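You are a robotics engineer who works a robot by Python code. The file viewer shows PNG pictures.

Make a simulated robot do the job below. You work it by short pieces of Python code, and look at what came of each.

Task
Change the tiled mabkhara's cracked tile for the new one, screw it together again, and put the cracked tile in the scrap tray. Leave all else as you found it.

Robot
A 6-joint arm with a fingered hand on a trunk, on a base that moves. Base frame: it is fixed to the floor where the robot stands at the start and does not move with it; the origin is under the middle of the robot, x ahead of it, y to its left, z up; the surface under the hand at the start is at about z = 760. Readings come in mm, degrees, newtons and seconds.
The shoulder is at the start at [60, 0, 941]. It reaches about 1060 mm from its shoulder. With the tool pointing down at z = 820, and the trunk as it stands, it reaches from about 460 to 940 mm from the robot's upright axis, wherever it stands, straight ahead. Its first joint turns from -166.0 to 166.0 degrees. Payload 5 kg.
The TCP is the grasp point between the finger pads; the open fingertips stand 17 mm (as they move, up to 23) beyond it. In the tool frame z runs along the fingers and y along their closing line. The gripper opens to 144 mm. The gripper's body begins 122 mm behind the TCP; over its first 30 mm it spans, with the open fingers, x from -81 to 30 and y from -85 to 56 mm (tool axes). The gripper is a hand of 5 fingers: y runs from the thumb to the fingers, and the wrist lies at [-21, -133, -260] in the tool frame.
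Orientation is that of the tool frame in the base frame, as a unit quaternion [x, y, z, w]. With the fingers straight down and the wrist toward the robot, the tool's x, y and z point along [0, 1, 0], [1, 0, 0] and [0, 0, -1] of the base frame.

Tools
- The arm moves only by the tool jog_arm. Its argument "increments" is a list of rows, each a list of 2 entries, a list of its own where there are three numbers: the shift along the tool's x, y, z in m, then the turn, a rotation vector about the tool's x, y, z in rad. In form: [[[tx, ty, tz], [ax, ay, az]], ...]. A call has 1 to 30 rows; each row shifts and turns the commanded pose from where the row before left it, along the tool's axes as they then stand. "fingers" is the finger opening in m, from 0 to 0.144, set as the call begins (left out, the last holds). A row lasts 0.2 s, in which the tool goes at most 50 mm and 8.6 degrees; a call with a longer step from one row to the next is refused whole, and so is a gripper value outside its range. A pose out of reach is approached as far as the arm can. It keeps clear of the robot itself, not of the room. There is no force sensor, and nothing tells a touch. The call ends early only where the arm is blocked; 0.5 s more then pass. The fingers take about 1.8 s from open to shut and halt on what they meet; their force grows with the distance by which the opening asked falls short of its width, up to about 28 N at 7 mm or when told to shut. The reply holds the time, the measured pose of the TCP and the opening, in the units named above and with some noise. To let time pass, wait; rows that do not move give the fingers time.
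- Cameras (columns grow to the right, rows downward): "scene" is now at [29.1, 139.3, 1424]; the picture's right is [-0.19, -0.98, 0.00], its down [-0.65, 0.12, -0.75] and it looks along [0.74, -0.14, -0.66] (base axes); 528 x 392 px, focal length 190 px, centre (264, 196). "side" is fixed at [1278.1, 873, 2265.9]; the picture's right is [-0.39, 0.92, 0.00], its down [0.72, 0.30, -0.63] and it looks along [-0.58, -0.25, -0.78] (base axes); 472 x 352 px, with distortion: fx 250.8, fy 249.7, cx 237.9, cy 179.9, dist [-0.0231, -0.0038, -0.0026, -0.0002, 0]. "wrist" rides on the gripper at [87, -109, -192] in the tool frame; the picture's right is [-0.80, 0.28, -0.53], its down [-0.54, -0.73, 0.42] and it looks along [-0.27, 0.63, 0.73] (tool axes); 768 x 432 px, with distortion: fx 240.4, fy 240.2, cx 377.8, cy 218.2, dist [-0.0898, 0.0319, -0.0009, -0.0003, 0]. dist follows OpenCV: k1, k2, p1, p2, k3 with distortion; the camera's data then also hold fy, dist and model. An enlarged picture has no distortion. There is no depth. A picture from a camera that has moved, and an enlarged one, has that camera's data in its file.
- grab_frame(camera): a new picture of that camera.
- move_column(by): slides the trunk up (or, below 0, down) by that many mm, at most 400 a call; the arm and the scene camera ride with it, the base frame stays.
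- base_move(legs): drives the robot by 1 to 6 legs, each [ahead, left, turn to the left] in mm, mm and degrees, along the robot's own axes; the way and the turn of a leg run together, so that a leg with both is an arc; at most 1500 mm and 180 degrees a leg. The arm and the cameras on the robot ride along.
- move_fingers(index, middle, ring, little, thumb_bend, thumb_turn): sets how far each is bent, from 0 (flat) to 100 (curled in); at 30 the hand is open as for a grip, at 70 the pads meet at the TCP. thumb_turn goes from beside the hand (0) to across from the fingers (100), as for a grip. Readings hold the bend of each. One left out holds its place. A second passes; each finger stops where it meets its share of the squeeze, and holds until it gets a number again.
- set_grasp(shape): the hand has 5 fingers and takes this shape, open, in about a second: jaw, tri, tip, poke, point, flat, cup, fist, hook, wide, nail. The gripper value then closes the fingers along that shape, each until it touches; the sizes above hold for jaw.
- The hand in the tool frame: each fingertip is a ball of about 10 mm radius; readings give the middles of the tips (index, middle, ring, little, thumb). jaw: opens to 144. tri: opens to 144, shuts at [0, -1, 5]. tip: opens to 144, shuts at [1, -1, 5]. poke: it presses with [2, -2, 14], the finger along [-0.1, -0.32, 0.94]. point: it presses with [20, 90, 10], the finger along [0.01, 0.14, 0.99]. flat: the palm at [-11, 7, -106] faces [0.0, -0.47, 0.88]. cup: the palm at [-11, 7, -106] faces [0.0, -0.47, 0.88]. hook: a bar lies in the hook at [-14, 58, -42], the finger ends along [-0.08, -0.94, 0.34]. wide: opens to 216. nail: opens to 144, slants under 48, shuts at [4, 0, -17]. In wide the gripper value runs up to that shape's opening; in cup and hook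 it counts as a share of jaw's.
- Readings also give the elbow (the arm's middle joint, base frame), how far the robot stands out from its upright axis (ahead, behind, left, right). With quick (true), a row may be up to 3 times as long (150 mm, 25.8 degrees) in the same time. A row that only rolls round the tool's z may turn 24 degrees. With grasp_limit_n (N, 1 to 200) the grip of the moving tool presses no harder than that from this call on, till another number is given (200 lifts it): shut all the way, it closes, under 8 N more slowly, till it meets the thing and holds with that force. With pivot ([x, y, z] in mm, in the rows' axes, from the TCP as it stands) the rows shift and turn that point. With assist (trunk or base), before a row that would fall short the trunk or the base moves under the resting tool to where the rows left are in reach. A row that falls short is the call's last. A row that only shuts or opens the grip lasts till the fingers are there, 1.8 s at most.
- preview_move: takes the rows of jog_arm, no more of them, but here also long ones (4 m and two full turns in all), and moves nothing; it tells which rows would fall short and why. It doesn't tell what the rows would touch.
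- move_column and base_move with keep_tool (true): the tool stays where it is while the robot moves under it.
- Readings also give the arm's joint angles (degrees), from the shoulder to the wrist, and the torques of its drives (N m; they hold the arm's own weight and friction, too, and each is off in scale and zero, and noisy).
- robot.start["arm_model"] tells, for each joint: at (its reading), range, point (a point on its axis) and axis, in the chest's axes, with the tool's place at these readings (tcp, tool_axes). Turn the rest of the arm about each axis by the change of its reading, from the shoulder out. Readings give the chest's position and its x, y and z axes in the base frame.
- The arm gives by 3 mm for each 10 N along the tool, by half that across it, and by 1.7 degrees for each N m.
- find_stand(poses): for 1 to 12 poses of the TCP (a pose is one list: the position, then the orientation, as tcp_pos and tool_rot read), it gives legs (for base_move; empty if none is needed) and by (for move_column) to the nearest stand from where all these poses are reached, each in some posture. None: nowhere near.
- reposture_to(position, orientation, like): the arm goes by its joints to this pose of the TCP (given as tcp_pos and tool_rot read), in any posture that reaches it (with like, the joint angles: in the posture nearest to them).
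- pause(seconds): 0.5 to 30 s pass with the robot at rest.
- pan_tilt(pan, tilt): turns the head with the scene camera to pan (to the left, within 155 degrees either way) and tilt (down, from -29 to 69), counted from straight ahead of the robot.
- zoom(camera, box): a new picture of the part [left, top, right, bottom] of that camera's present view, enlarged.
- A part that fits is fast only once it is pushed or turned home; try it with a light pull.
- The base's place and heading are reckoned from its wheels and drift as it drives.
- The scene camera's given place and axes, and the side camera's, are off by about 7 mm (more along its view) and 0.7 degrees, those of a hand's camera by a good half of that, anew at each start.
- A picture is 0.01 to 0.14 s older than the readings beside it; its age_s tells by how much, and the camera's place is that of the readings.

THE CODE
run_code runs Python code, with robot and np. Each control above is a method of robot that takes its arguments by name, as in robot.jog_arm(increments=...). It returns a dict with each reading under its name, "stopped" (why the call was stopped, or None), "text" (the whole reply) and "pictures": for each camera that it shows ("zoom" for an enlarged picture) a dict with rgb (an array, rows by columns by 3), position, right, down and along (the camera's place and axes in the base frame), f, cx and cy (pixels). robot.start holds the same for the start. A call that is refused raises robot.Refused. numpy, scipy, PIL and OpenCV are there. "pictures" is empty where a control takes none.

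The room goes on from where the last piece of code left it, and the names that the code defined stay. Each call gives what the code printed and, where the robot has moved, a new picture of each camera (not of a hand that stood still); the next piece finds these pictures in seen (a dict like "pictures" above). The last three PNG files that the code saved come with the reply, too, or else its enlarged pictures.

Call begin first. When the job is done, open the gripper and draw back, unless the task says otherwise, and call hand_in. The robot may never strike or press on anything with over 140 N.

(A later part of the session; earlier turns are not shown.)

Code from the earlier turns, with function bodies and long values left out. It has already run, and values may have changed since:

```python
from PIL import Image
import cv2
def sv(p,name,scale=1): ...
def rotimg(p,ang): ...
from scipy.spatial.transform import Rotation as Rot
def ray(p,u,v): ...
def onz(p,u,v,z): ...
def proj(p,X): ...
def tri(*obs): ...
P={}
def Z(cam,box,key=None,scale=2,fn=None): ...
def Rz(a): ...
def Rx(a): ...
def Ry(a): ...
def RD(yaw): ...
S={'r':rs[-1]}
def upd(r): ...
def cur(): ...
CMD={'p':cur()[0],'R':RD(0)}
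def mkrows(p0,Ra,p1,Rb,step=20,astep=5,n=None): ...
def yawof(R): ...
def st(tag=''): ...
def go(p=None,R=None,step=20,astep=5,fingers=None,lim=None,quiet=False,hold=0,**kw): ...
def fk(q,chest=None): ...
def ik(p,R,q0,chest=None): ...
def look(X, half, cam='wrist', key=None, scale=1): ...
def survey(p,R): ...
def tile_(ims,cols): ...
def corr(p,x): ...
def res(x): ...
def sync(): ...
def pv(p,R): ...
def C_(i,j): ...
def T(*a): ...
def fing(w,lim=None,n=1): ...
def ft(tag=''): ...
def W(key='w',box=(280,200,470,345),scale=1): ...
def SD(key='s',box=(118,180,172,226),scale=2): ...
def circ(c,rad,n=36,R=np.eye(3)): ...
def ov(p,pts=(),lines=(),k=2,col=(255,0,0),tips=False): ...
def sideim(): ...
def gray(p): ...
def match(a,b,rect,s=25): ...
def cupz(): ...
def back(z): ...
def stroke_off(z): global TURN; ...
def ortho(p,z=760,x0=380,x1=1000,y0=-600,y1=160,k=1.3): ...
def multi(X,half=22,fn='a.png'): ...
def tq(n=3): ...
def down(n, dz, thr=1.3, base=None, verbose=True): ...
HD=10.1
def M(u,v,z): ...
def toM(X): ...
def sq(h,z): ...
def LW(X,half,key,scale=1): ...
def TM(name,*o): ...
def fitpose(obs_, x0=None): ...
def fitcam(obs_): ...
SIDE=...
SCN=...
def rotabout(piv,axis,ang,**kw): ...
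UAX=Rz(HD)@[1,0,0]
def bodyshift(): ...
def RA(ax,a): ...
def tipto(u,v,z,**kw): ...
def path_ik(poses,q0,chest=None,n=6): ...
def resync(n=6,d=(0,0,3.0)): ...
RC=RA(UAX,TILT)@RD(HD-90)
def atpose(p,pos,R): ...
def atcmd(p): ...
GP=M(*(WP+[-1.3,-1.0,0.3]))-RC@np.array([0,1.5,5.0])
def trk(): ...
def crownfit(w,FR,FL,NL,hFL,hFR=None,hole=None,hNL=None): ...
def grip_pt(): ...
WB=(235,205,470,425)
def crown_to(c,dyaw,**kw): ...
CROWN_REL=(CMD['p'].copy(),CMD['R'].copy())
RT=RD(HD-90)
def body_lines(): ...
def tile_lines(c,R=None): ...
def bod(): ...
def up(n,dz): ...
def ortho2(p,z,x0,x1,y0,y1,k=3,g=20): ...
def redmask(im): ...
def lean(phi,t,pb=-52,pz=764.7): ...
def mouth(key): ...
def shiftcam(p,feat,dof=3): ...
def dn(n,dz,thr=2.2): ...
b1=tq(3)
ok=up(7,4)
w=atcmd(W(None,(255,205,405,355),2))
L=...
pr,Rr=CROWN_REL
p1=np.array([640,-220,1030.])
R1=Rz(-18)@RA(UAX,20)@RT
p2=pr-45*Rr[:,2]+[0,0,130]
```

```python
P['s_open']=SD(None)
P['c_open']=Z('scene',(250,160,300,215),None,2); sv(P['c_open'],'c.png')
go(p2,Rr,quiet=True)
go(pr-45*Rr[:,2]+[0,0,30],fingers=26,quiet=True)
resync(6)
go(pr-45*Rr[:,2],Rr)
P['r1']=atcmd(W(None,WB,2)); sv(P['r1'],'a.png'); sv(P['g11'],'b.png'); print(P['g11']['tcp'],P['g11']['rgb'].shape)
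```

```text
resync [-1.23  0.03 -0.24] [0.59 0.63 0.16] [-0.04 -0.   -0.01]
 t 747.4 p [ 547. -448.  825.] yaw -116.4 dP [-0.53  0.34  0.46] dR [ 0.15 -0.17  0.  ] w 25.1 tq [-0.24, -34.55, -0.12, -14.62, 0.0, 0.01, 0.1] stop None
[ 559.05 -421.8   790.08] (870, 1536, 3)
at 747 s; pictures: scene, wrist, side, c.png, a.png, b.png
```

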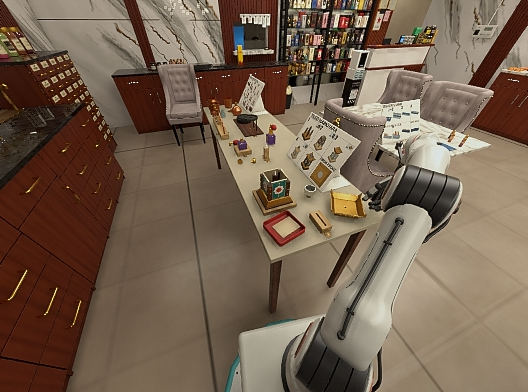

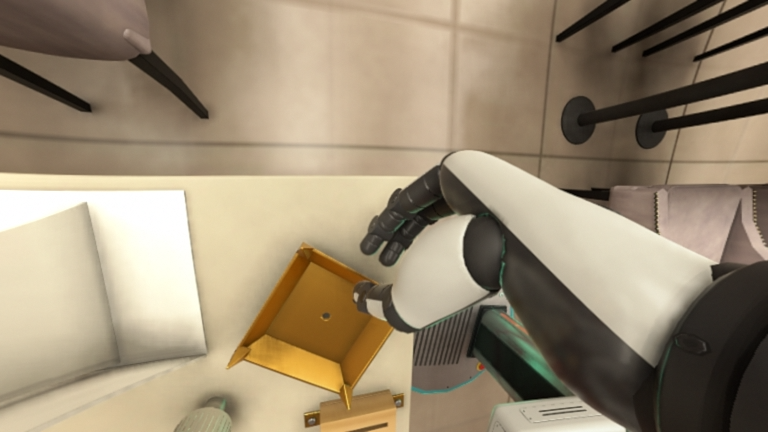

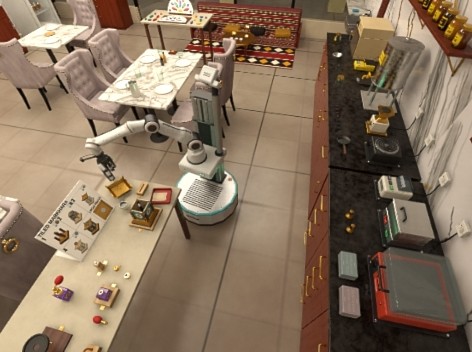

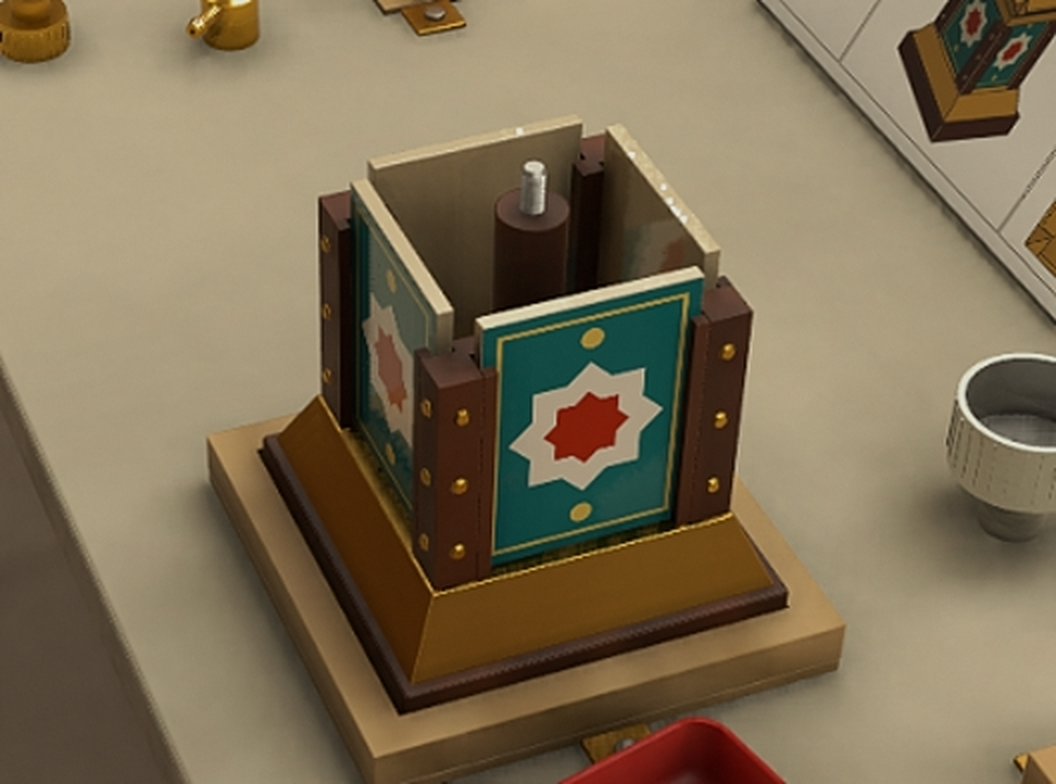

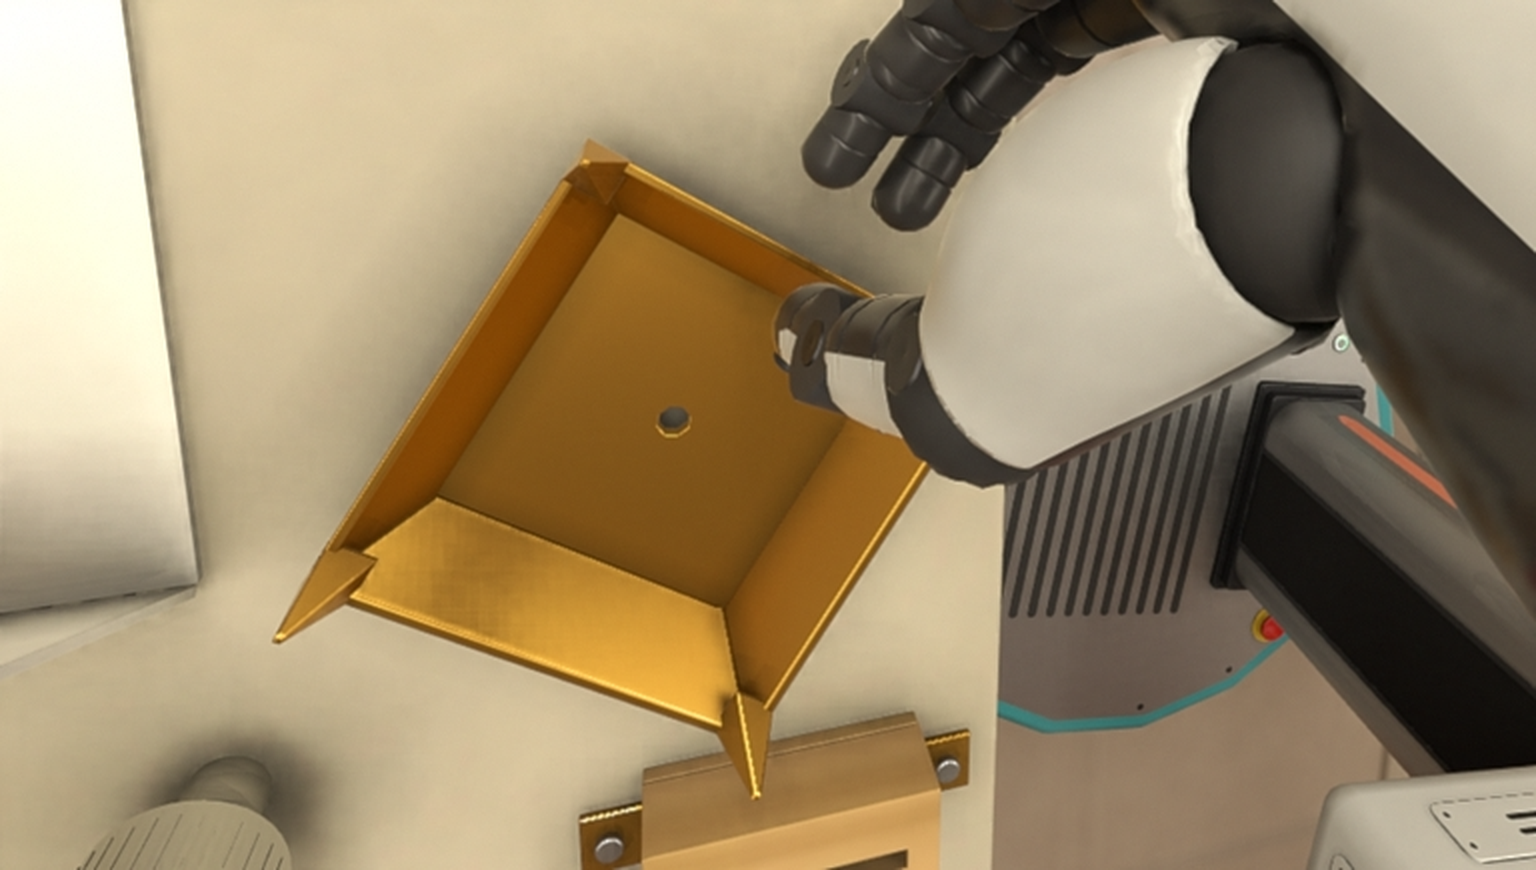

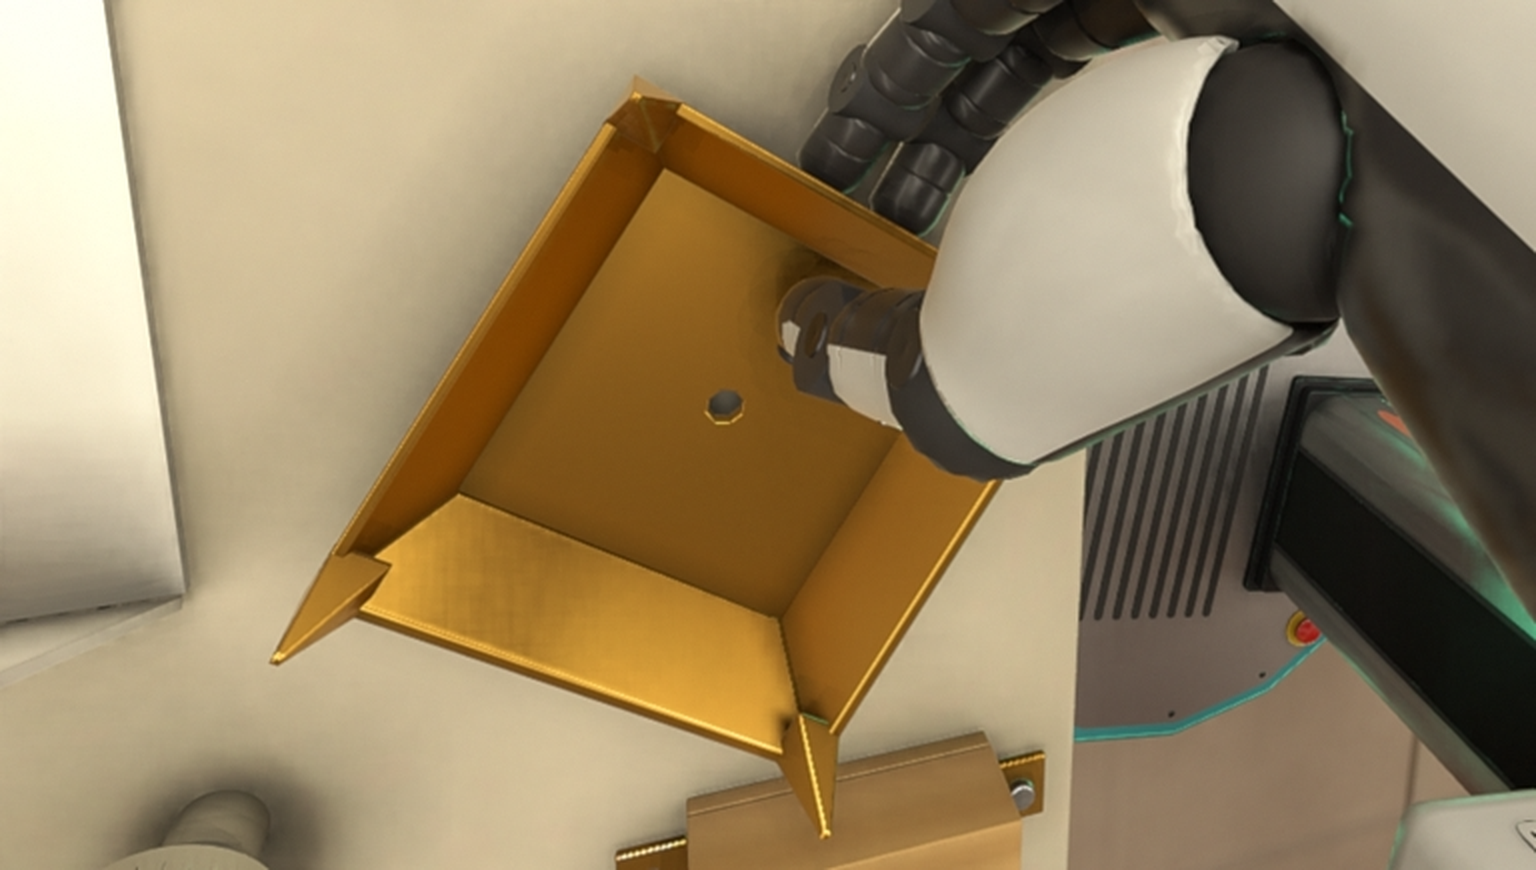

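```python
def cfit(w,pts,x0=None):
    mdl=dict(FR=(50,-50,923),FL=(50,50,923),NL=(-50,50,923),hFL=(70.7,70.7,963.5),hFR=(70.7,-70.7,963.5),hNL=(-70.7,70.7,963.5),hole=(0,0,923))
    x,e=fitpose([(w,mdl[k],*v) for k,v in pts.items()],x0); print('crown',x,round(e,1)); return x
x0=np.r_[toM([583,-365,776])-[0,0,923],0,0,-35]
xa=cfit(P['r1'],dict(FR=(618,212),FL=(438,497),NL=(723,607),hFL=(277,640),hFR=(586,162),hNL=(756,796),hole=(673.5,421)),x0)
xb=cfit(P['g11'],dict(FR=(665,168),FL=(459,493),NL=(779,618),hFL=(274,661),hFR=(636,96),hNL=(825,835),hole=(724.5,407)),x0)
def cframe(x):
    R=Rz(HD)@Rot.from_rotvec(np.radians(x[3:])).as_matrix(); return M(*(x[:3]+[0,0,923])),R
for x in (xa,xb):
    c,Rc=cframe(x); print(c,'rel TCP of CROWN_REL',Rc.T@(pr-c))
print('GP rel',toM(GP)-[0,0,923])
for k in ['g%d'%i for i in range(1,12)]:
    print(k,toM(P[k]['tcp']),np.degrees(np.arccos(-P[k]['R'][2,2])))
Image.fromarray(np.vstack([np.hstack([cv2.resize(P[k]['rgb'],(768,435),interpolation=cv2.INTER_AREA) for k in ks]) for ks in (('g2','g3'),('g4','g5'),('g6','g8'))])).save('a.png')
```

```text
crown [-181.52 -294.92 -148.45   -0.4    -0.52  -33.64] 0.9
crown [-179.23 -293.85 -148.64   -0.32   -0.38  -33.44] 0.6
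[ 581.01 -366.28  774.55] rel TCP of CROWN_REL [  2.2  -59.73  15.27]
[ 583.08 -364.82  774.36] rel TCP of CROWN_REL [  0.63 -61.89  15.51]
GP rel [ -1.3  -62.79  15.21]
g1 [  -1.36  -89.75 1005.6 ] 38.7983337320046
g2 [ -0.   -90.11 972.89] 39.0
g3 [ -1.3  -62.79 938.21] 39.0
g4 [ -1.3  -62.79 938.21] 39.0
g5 [ -1.3  -62.79 944.21] 39.0
g6 [ -1.3  -61.55 944.08] 42.99999999999999
g7 [ -0.3  -62.03 943.77] 50.999999999999986
g8 [ -0.3  -62.09 958.73] 51.999999999999986
g9 [-213.37 -346.28  812.93] 51.999999999999986
g10 [-213.3  -346.33  788.93] 52.015338027452096
g11 [-212.88 -345.73  790.08] 40.01839081226059
at 747 s; pictures: a.png
```

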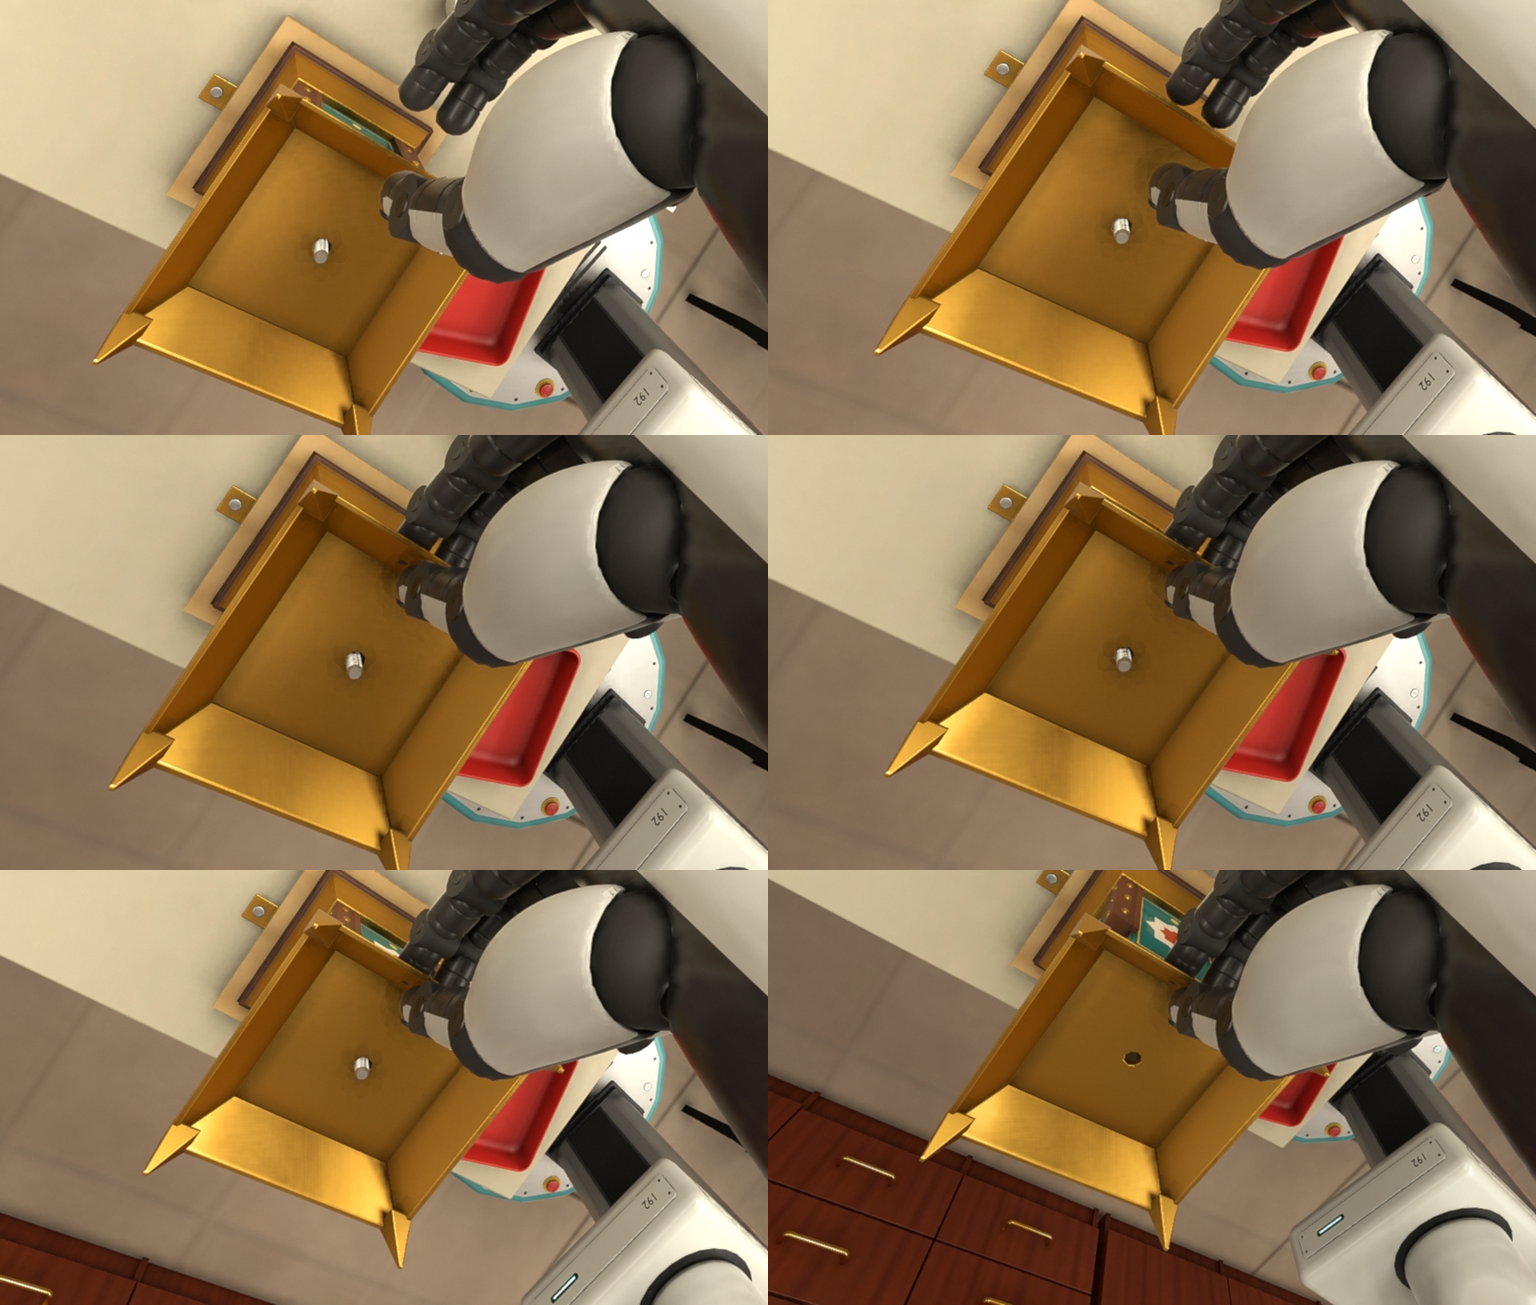

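```python
xg=cfit(P['g3'],dict(FR=(658,194),FL=(424,540),NL=(762,692),hFL=(218,702),hFR=(632,110)))
cg,Rg=cframe(np.r_[xg[:3],0,0,xg[5]]); rel=Rg.T@(GP-cg); Rrel=Rg.T@RC; print(rel)
ca,Ra_=cframe(np.r_[xa[:3],0,0,xa[5]])
G2=ca+Ra_@rel; RG2=Ra_@Rrel; print(G2,pr,np.degrees(Rot.from_matrix(RG2@Rr.T).as_rotvec()))
go(G2-40*RG2[:,2],RG2,quiet=True)
b1=tq(3)
for s in (25,15,8,4,0):
    go(G2-s*RG2[:,2],step=5,quiet=True); d=tq(2)-b1; print(s,d[[0,1,3,4,5]])
    if d[1]>2.5: break
P['r2']=atcmd(W(None,WB,2)); sv(P['r2'],'a.png')
```

```text
crown [-3.08 -0.91  2.11  0.12  0.22 -0.28] 1.8
[  2.09 -61.87  13.1 ]
[ 558.22 -423.83  787.66] [ 559.05 -421.8   790.08] [-1.51 -0.93  1.96]
25 [-0.08 -0.56 -0.09  0.01  0.02]
15 [-0.26  0.13  0.2   0.01  0.02]
8 [ 0.   -0.11  0.21  0.02  0.02]
4 [-0.1   1.49  1.3   0.01  0.03]
0 [-1.51  5.9   4.1   0.22  0.33]
at 755 s; pictures: scene, wrist, side, a.png
```

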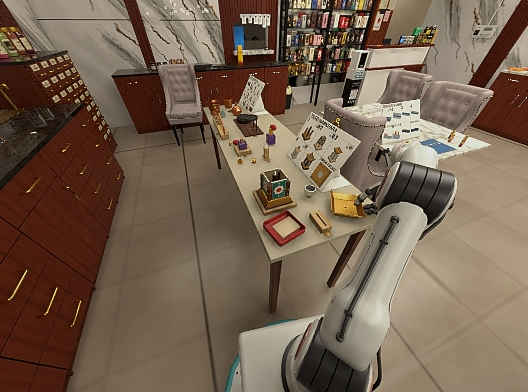

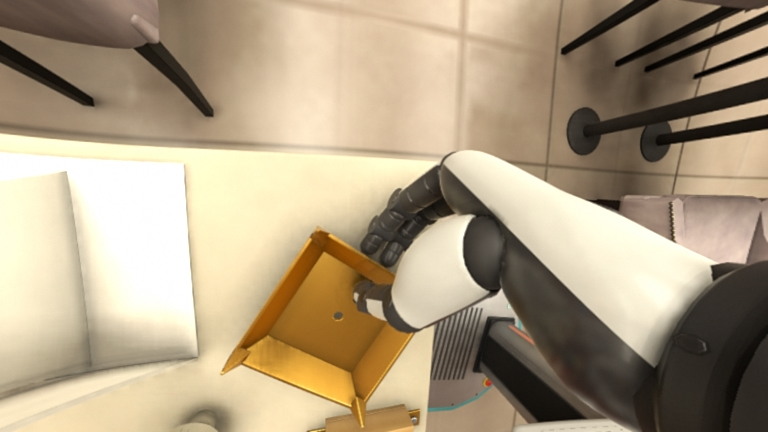

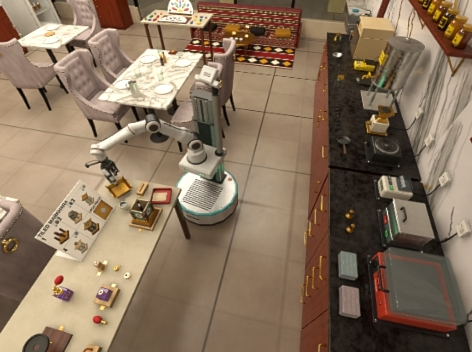

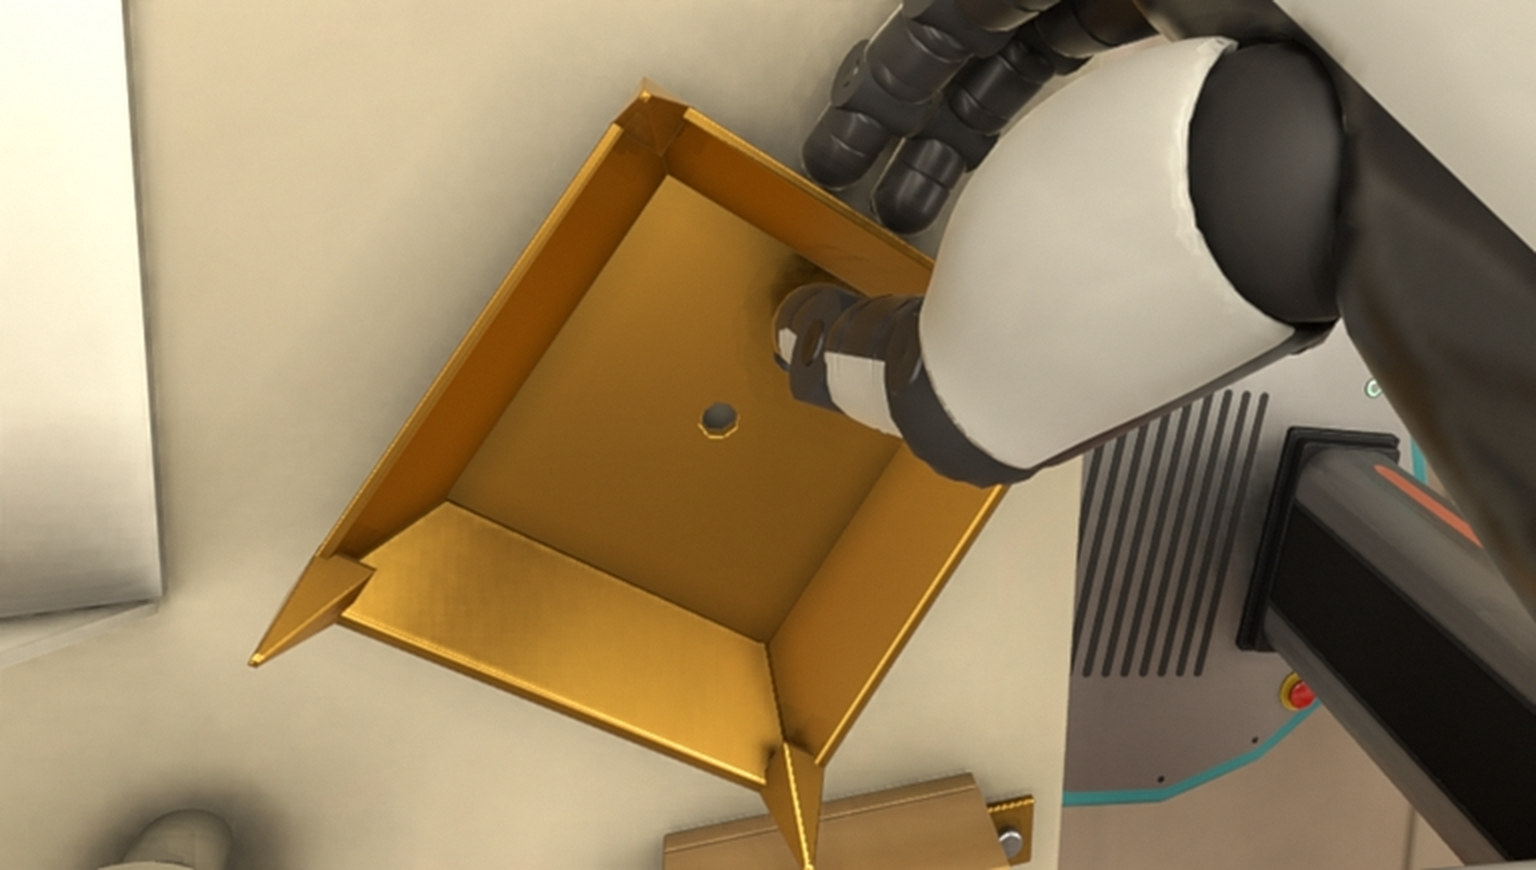

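```python
go(G2+[0,0,3],quiet=True); print(tq(2)-b1)
fing(16); print(tq(2)-b1,S['r']['width'])
go(G2+[0,0,1.0],quiet=True); print(tq(2)-b1, cur()[0]-CMD['p'])
P['r3']=atcmd(W(None,WB,2)); sv(P['r3'],'a.png')
for w_ in (10,6,0):
    fing(w_,lim=200); print(w_,tq(2)-b1,S['r']['width'])
P['r4']=atcmd(W(None,WB,2)); sv(P['r4'],'b.png')
print(S['r']['fingertips'])
```

```text
[ 0.47  4.61  0.07  3.05 -0.31  0.24 -0.08]
[-0.22  0.59 -0.09  0.3   0.17  0.08 -0.03] 13.1
[-0.44  1.17  0.03  1.05 -0.1   0.03  0.03] [0.38 0.53 0.04]
10 [-0.51  1.16  0.08  0.15  0.14  0.14 -0.07] 7.6
6 [-0.06  0.31  0.09  0.17  0.    0.09 -0.03] 7.1
0 [-0.24 -0.38  0.02 -0.56  0.06  0.12 -0.03] 0.0
[[13.0, 9.5, 5.1], [-11.3, 9.3, 4.7], [-35.0, -8.6, -91.8], [-51.9, -8.3, -99.3], [0.0, -8.4, 3.7]]
at 763 s; pictures: scene, wrist, side, a.png, b.png
```

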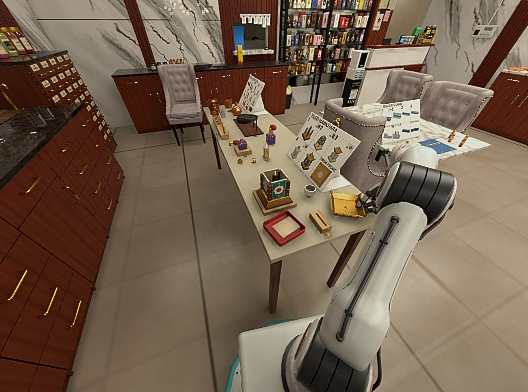

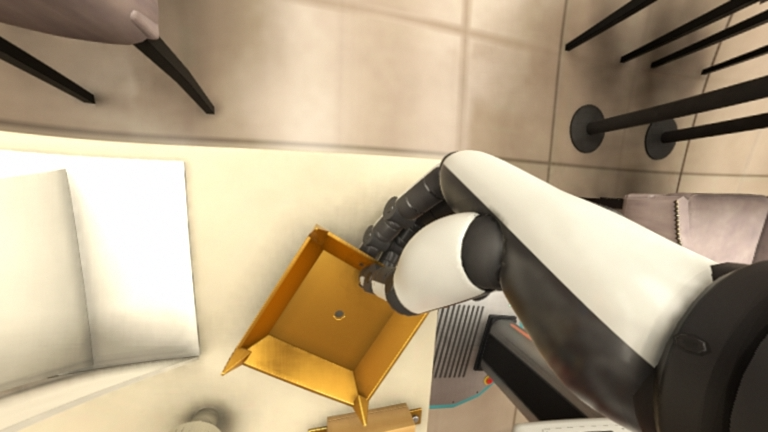

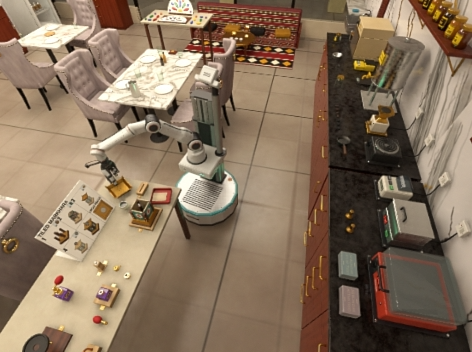

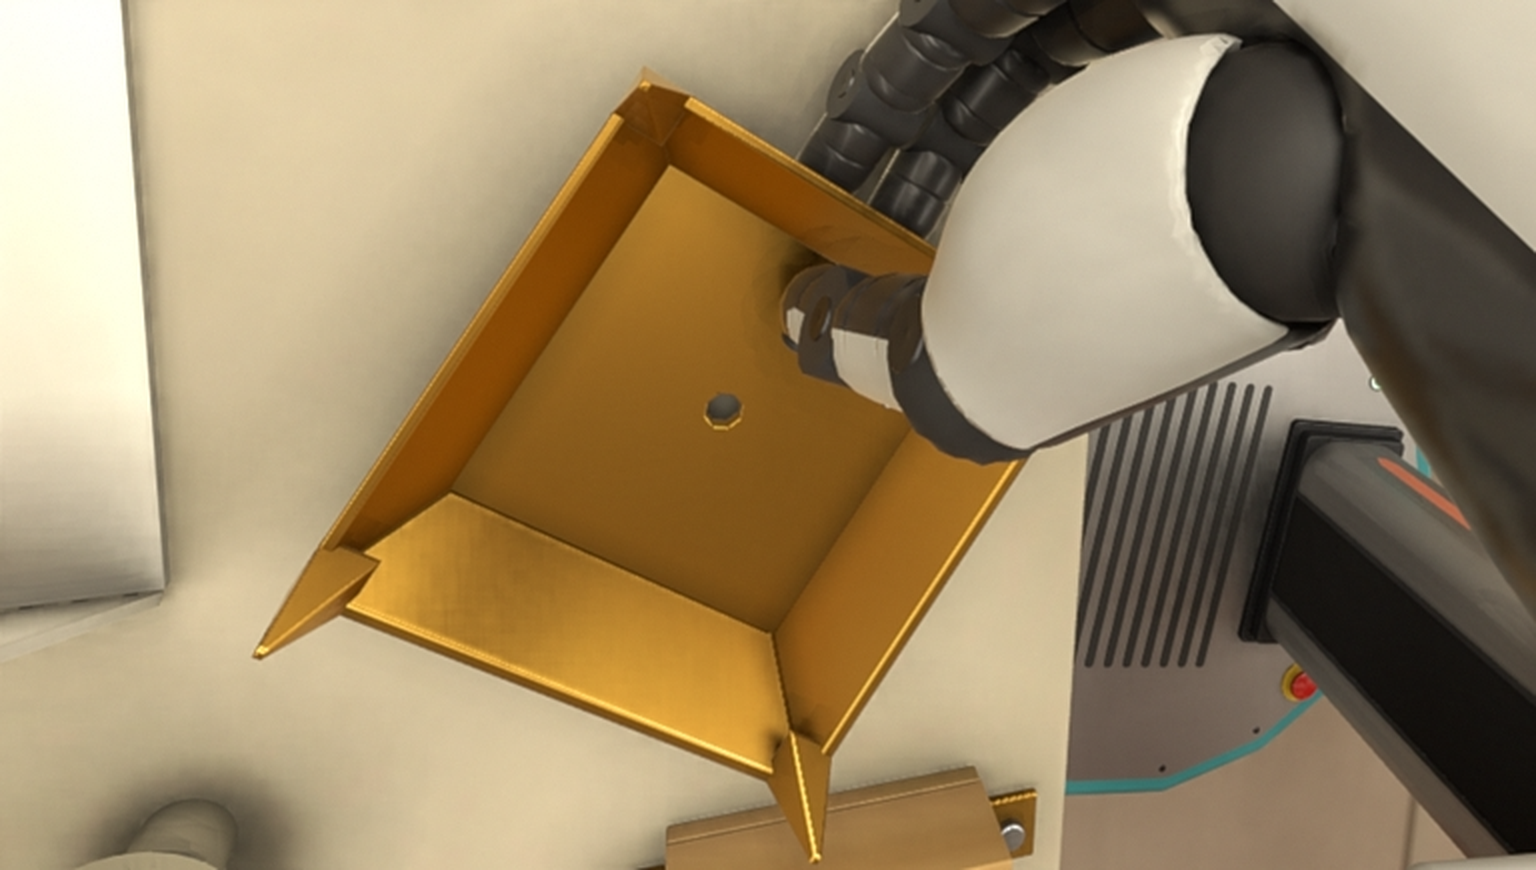

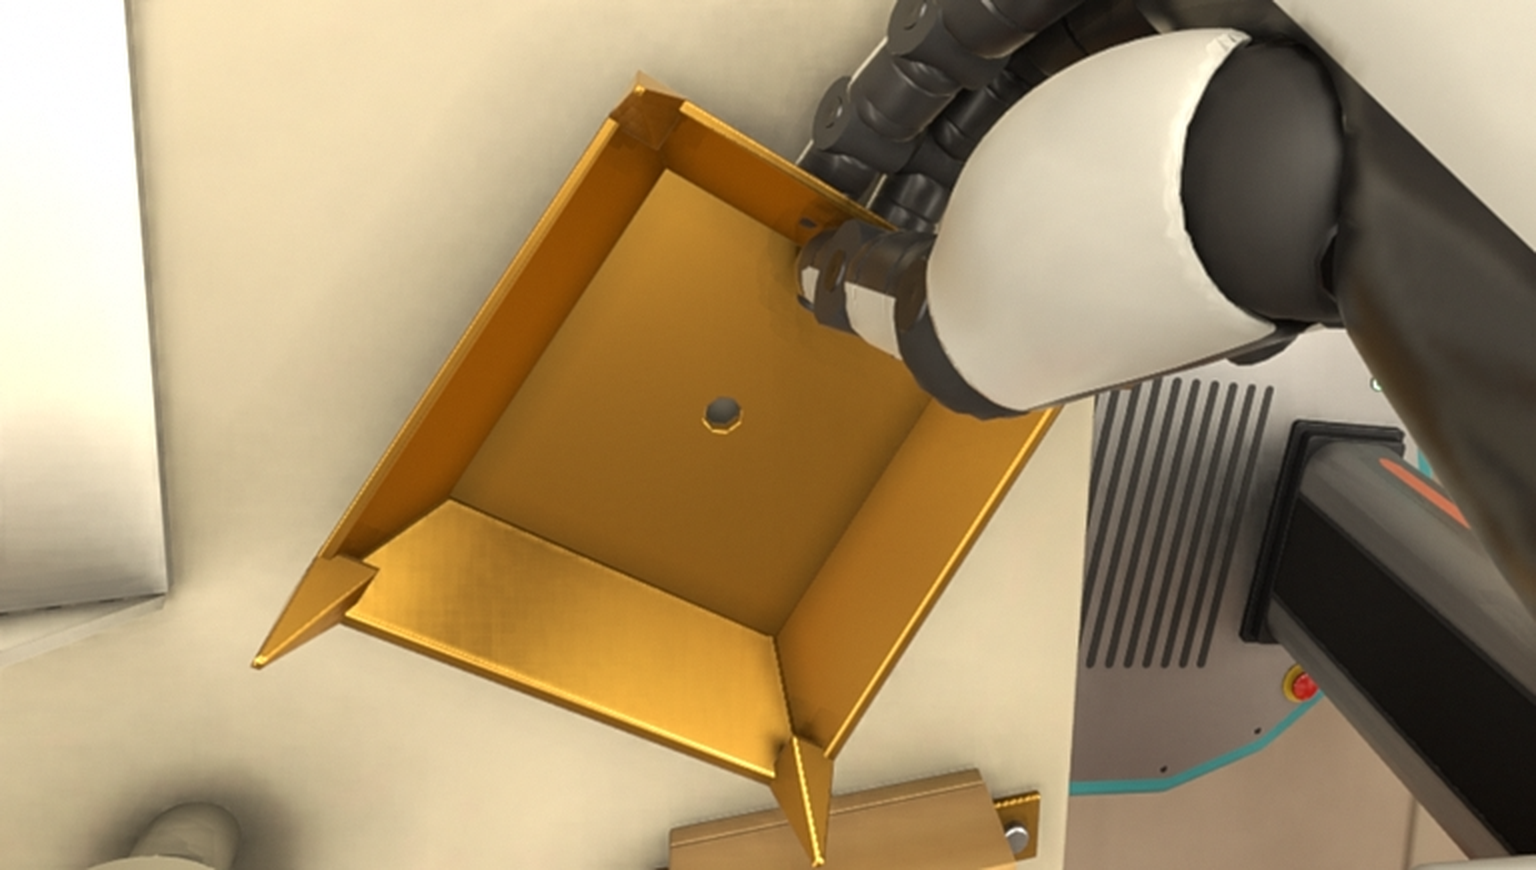

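```python
U3=Ra_[:,0]
go(CMD['p']+[0,0,3],step=2,quiet=True)
rotabout(grip_pt(),U3,13,astep=2,quiet=True)
go(CMD['p']+[0,0,10],step=2,quiet=True)
print(tq(3)-b1,S['r']['width'],S['r']['fingertips'])
P['r5']=atcmd(W(None,WB,2)); sv(P['r5'],'a.png')
sv(Z('side',(102,172,136,202),None,2),'s.png')
```

```text
[-0.01 -2.33  0.08 -0.27  1.13  0.91 -0.05] 0.0 [[13.0, 9.5, 5.1], [-11.3, 9.3, 4.7], [-36.5, -6.3, -92.6], [-51.3, -6.6, -100.4], [0.2, -9.3, 3.7]]
at 768 s; pictures: scene, wrist, side, a.png, s.png
```

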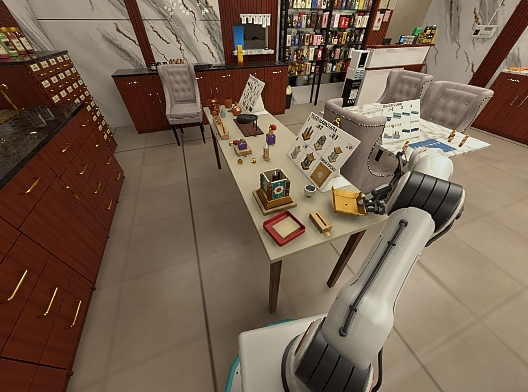

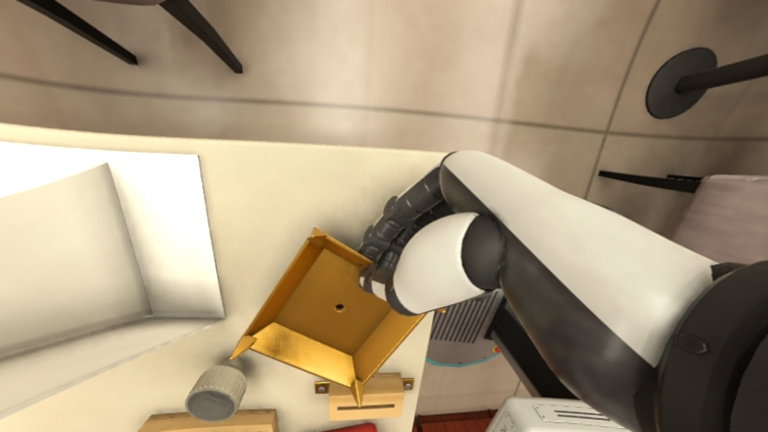

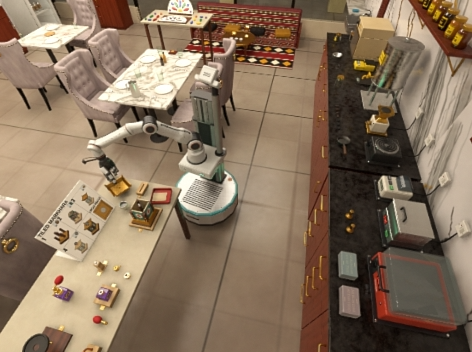

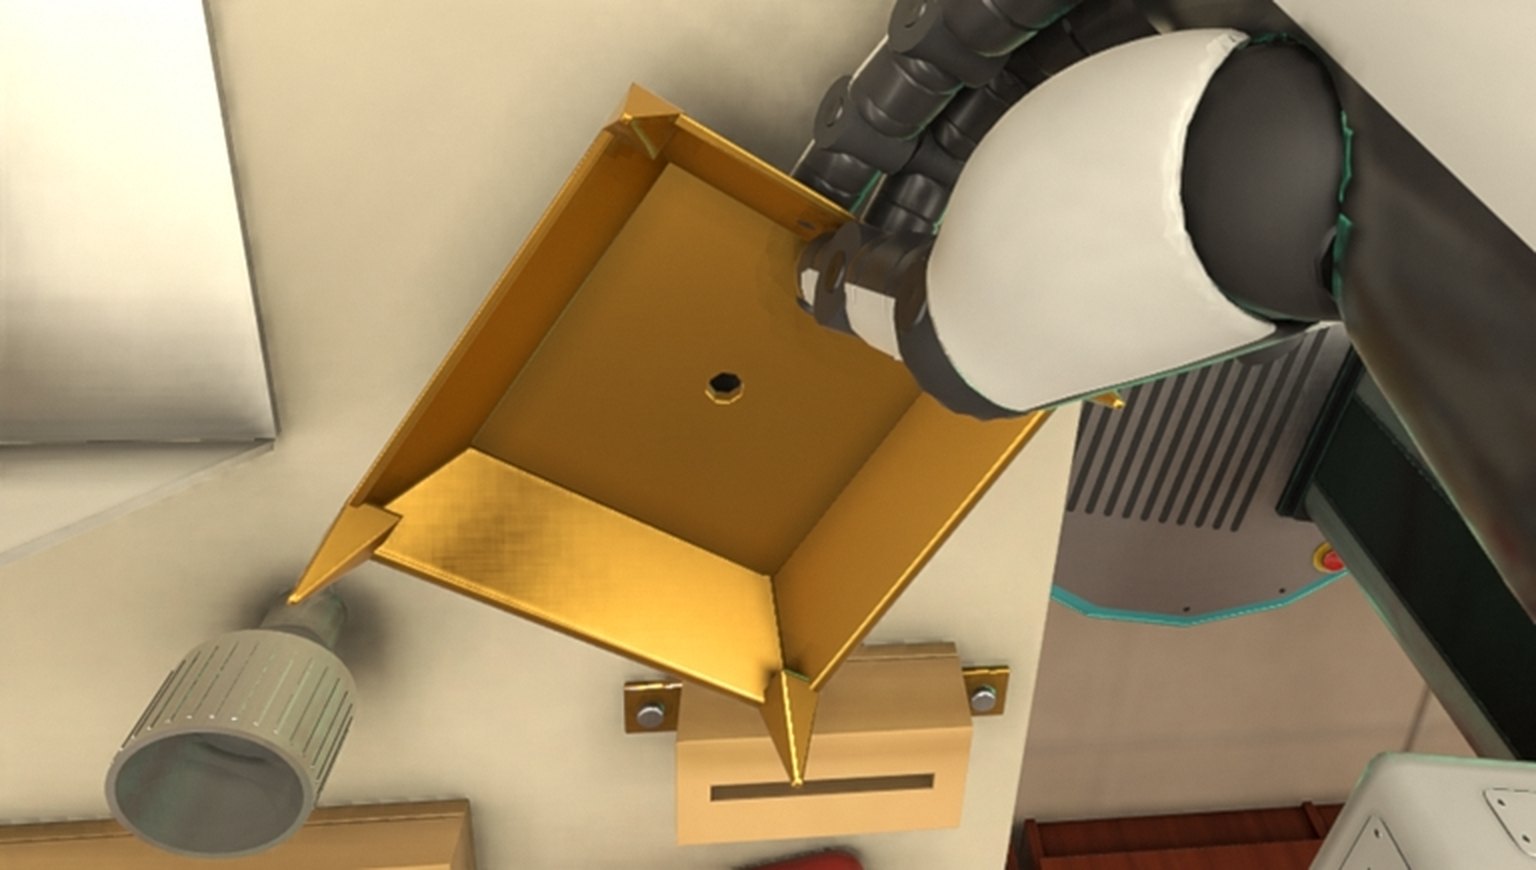

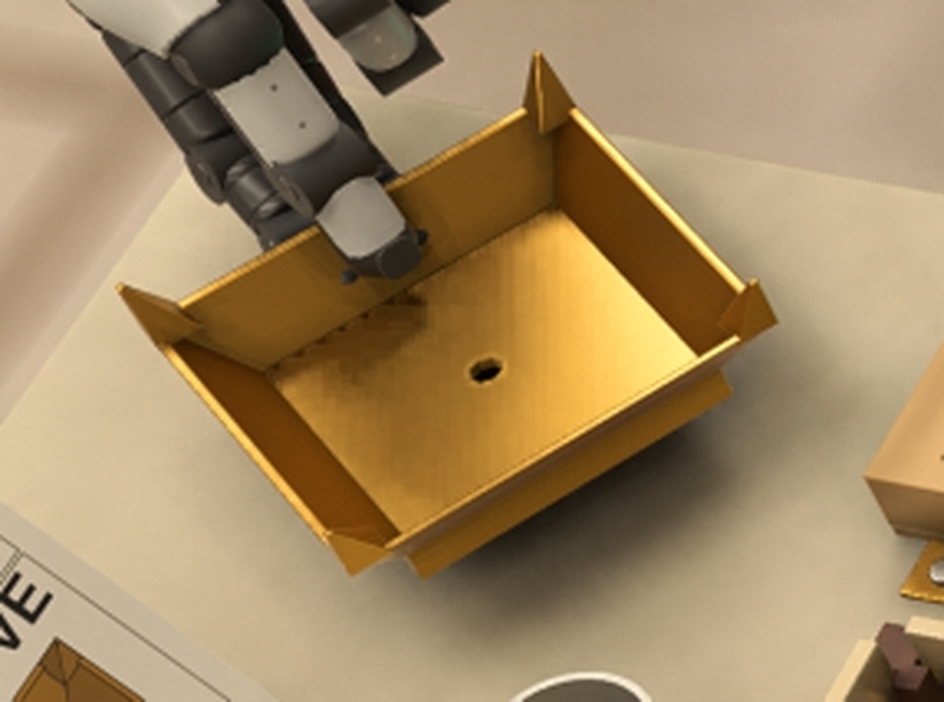

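```python
x5=cfit(P['r5'],dict(FR=(670,164),FL=(471,447),NL=(772,575),hFL=(292,600),hFR=(627,119),hNL=(797,782),hole=(724.5,387)),x0)
c5,R5=cframe(x5); print(c5, np.degrees(Rot.from_matrix(Ra_.T@R5).as_rotvec()))
HC_R=R5.T@CMD['R']; HC_p=R5.T@(CMD['p']-c5); print(HC_p)
def crown_go(c,dyaw,tilt=(0,0),**kw):
    R=Rz(HD+dyaw)@Rot.from_rotvec(np.radians([tilt[0],tilt[1],0])).as_matrix()
    return go(np.array(c,float)+R@HC_p,R@HC_R,**kw)
crown_go(c5+[0,0,20],-34,step=5,astep=1.5,quiet=True)
crown_go([c5[0],c5[1],975],-34,step=12)
crown_go([620,-150,975],-18,step=12,astep=2)
P['r6']=atcmd(W(None,WB,2)); sv(P['r6'],'a.png')
print(match(P['r5'],P['r6'],(690,355,760,420)),match(P['r5'],P['r6'],(740,545,800,600)))
```

```text
crown [-180.79 -294.68 -131.29    1.98   -2.66  -32.83] 0.8
[ 581.69 -365.92  791.71] [ 2.63 -1.95  0.8 ]
[  1.1  -62.78  12.31]
 t 773.6 p [ 557.3 -424.   987.5] yaw -116.9 dP [ 0.04 -0.24  0.19] dR [ 0.26 -0.02 -0.1 ] w 0.0 tq [0.62, -37.03, -0.35, -15.74, 0.81, 0.87, 0.08] stop None
 t 777.9 p [ 610.2 -212.2  986.7] yaw -100.6 dP [-2.26  0.14 -0.61] dR [-0.17  0.02 -0.01] w 0.0 tq [0.63, -31.09, -0.47, -16.48, 0.82, 0.84, 0.01] stop None
(array([ 0.47, -2.27], dtype=float32), 0.8594837188720703) (array([ 0.46, -6.03], dtype=float32), 0.9837015867233276)
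at 778 s; pictures: scene, wrist, side, a.png
```

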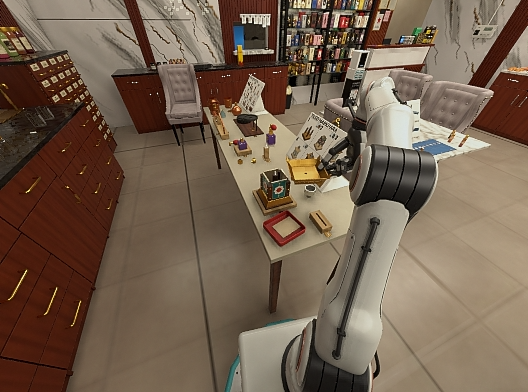

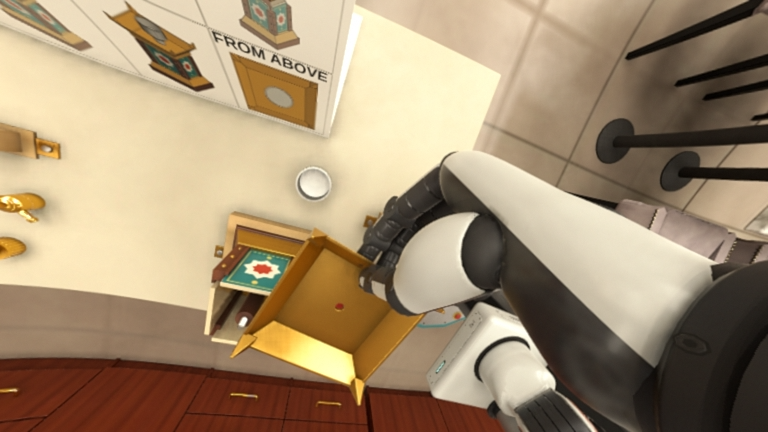

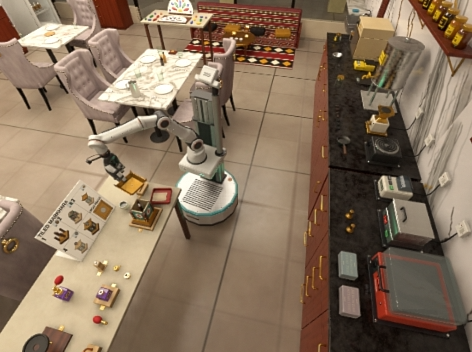

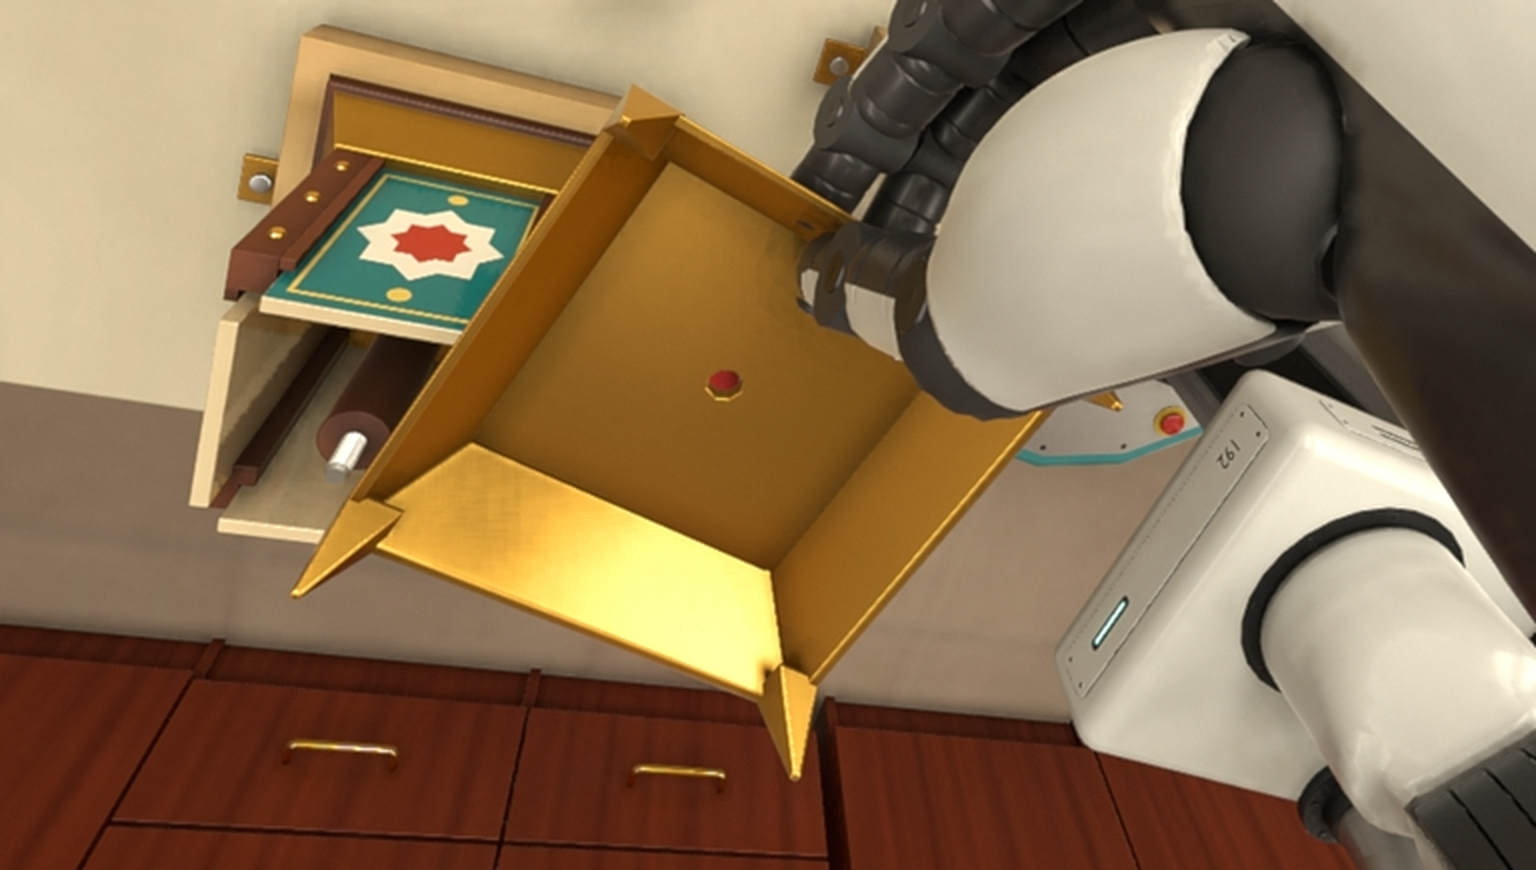

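```python
crown_go(M(0,0,975),0,step=10,astep=2)
resync(6)
crown_go(M(0,0,948),0,step=6)
resync(6)
crown_go(M(0,0,945),0,step=6)
P['r7']=atcmd(W(None,WB,2)); sv(P['r7'],'a.png')
P['r7s']=corr(Z('side',(124,186,162,218),None,2),SIDE); sv(P['r7s'],'s.png')
P['r7c']=corr(Z('scene',(252,152,300,200),None,2),SCN); sv(P['r7c'],'c.png')
```

```text
t 782.3 p [ 720.4 -105.8  985.3] yaw -82.7 dP [ 0.31 -0.08 -2.01] dR [ 0.14 -0.28 -0.34] w 0.0 tq [-0.14, -38.77, -0.58, -14.95, 0.79, 0.89, 0.1] stop None
resync [-0.72  0.22 -0.75] [0.48 0.54 0.93] [-0.14 -0.22  0.14]
 t 787.8 p [ 721.8 -106.3  961.6] yaw -83.3 dP [ 1.71 -0.58  1.29] dR [-0.01  0.23 -0.36] w 0.0 tq [0.07, -38.99, 0.03, -15.71, 0.82, 0.85, 0.09] stop None
resync [ 0.46 -0.15  0.94] [0.49 0.77 0.57] [ 0.05  0.29 -0.27]
 t 792.1 p [ 721.  -104.5  956.9] yaw -82.8 dP [ 0.91  1.22 -0.41] dR [-0.13 -0.09 -0.24] w 0.0 tq [0.46, -38.24, -0.43, -15.61, 0.85, 0.86, 0.07] stop None
at 792 s; pictures: scene, wrist, side, a.png, s.png, c.png
```

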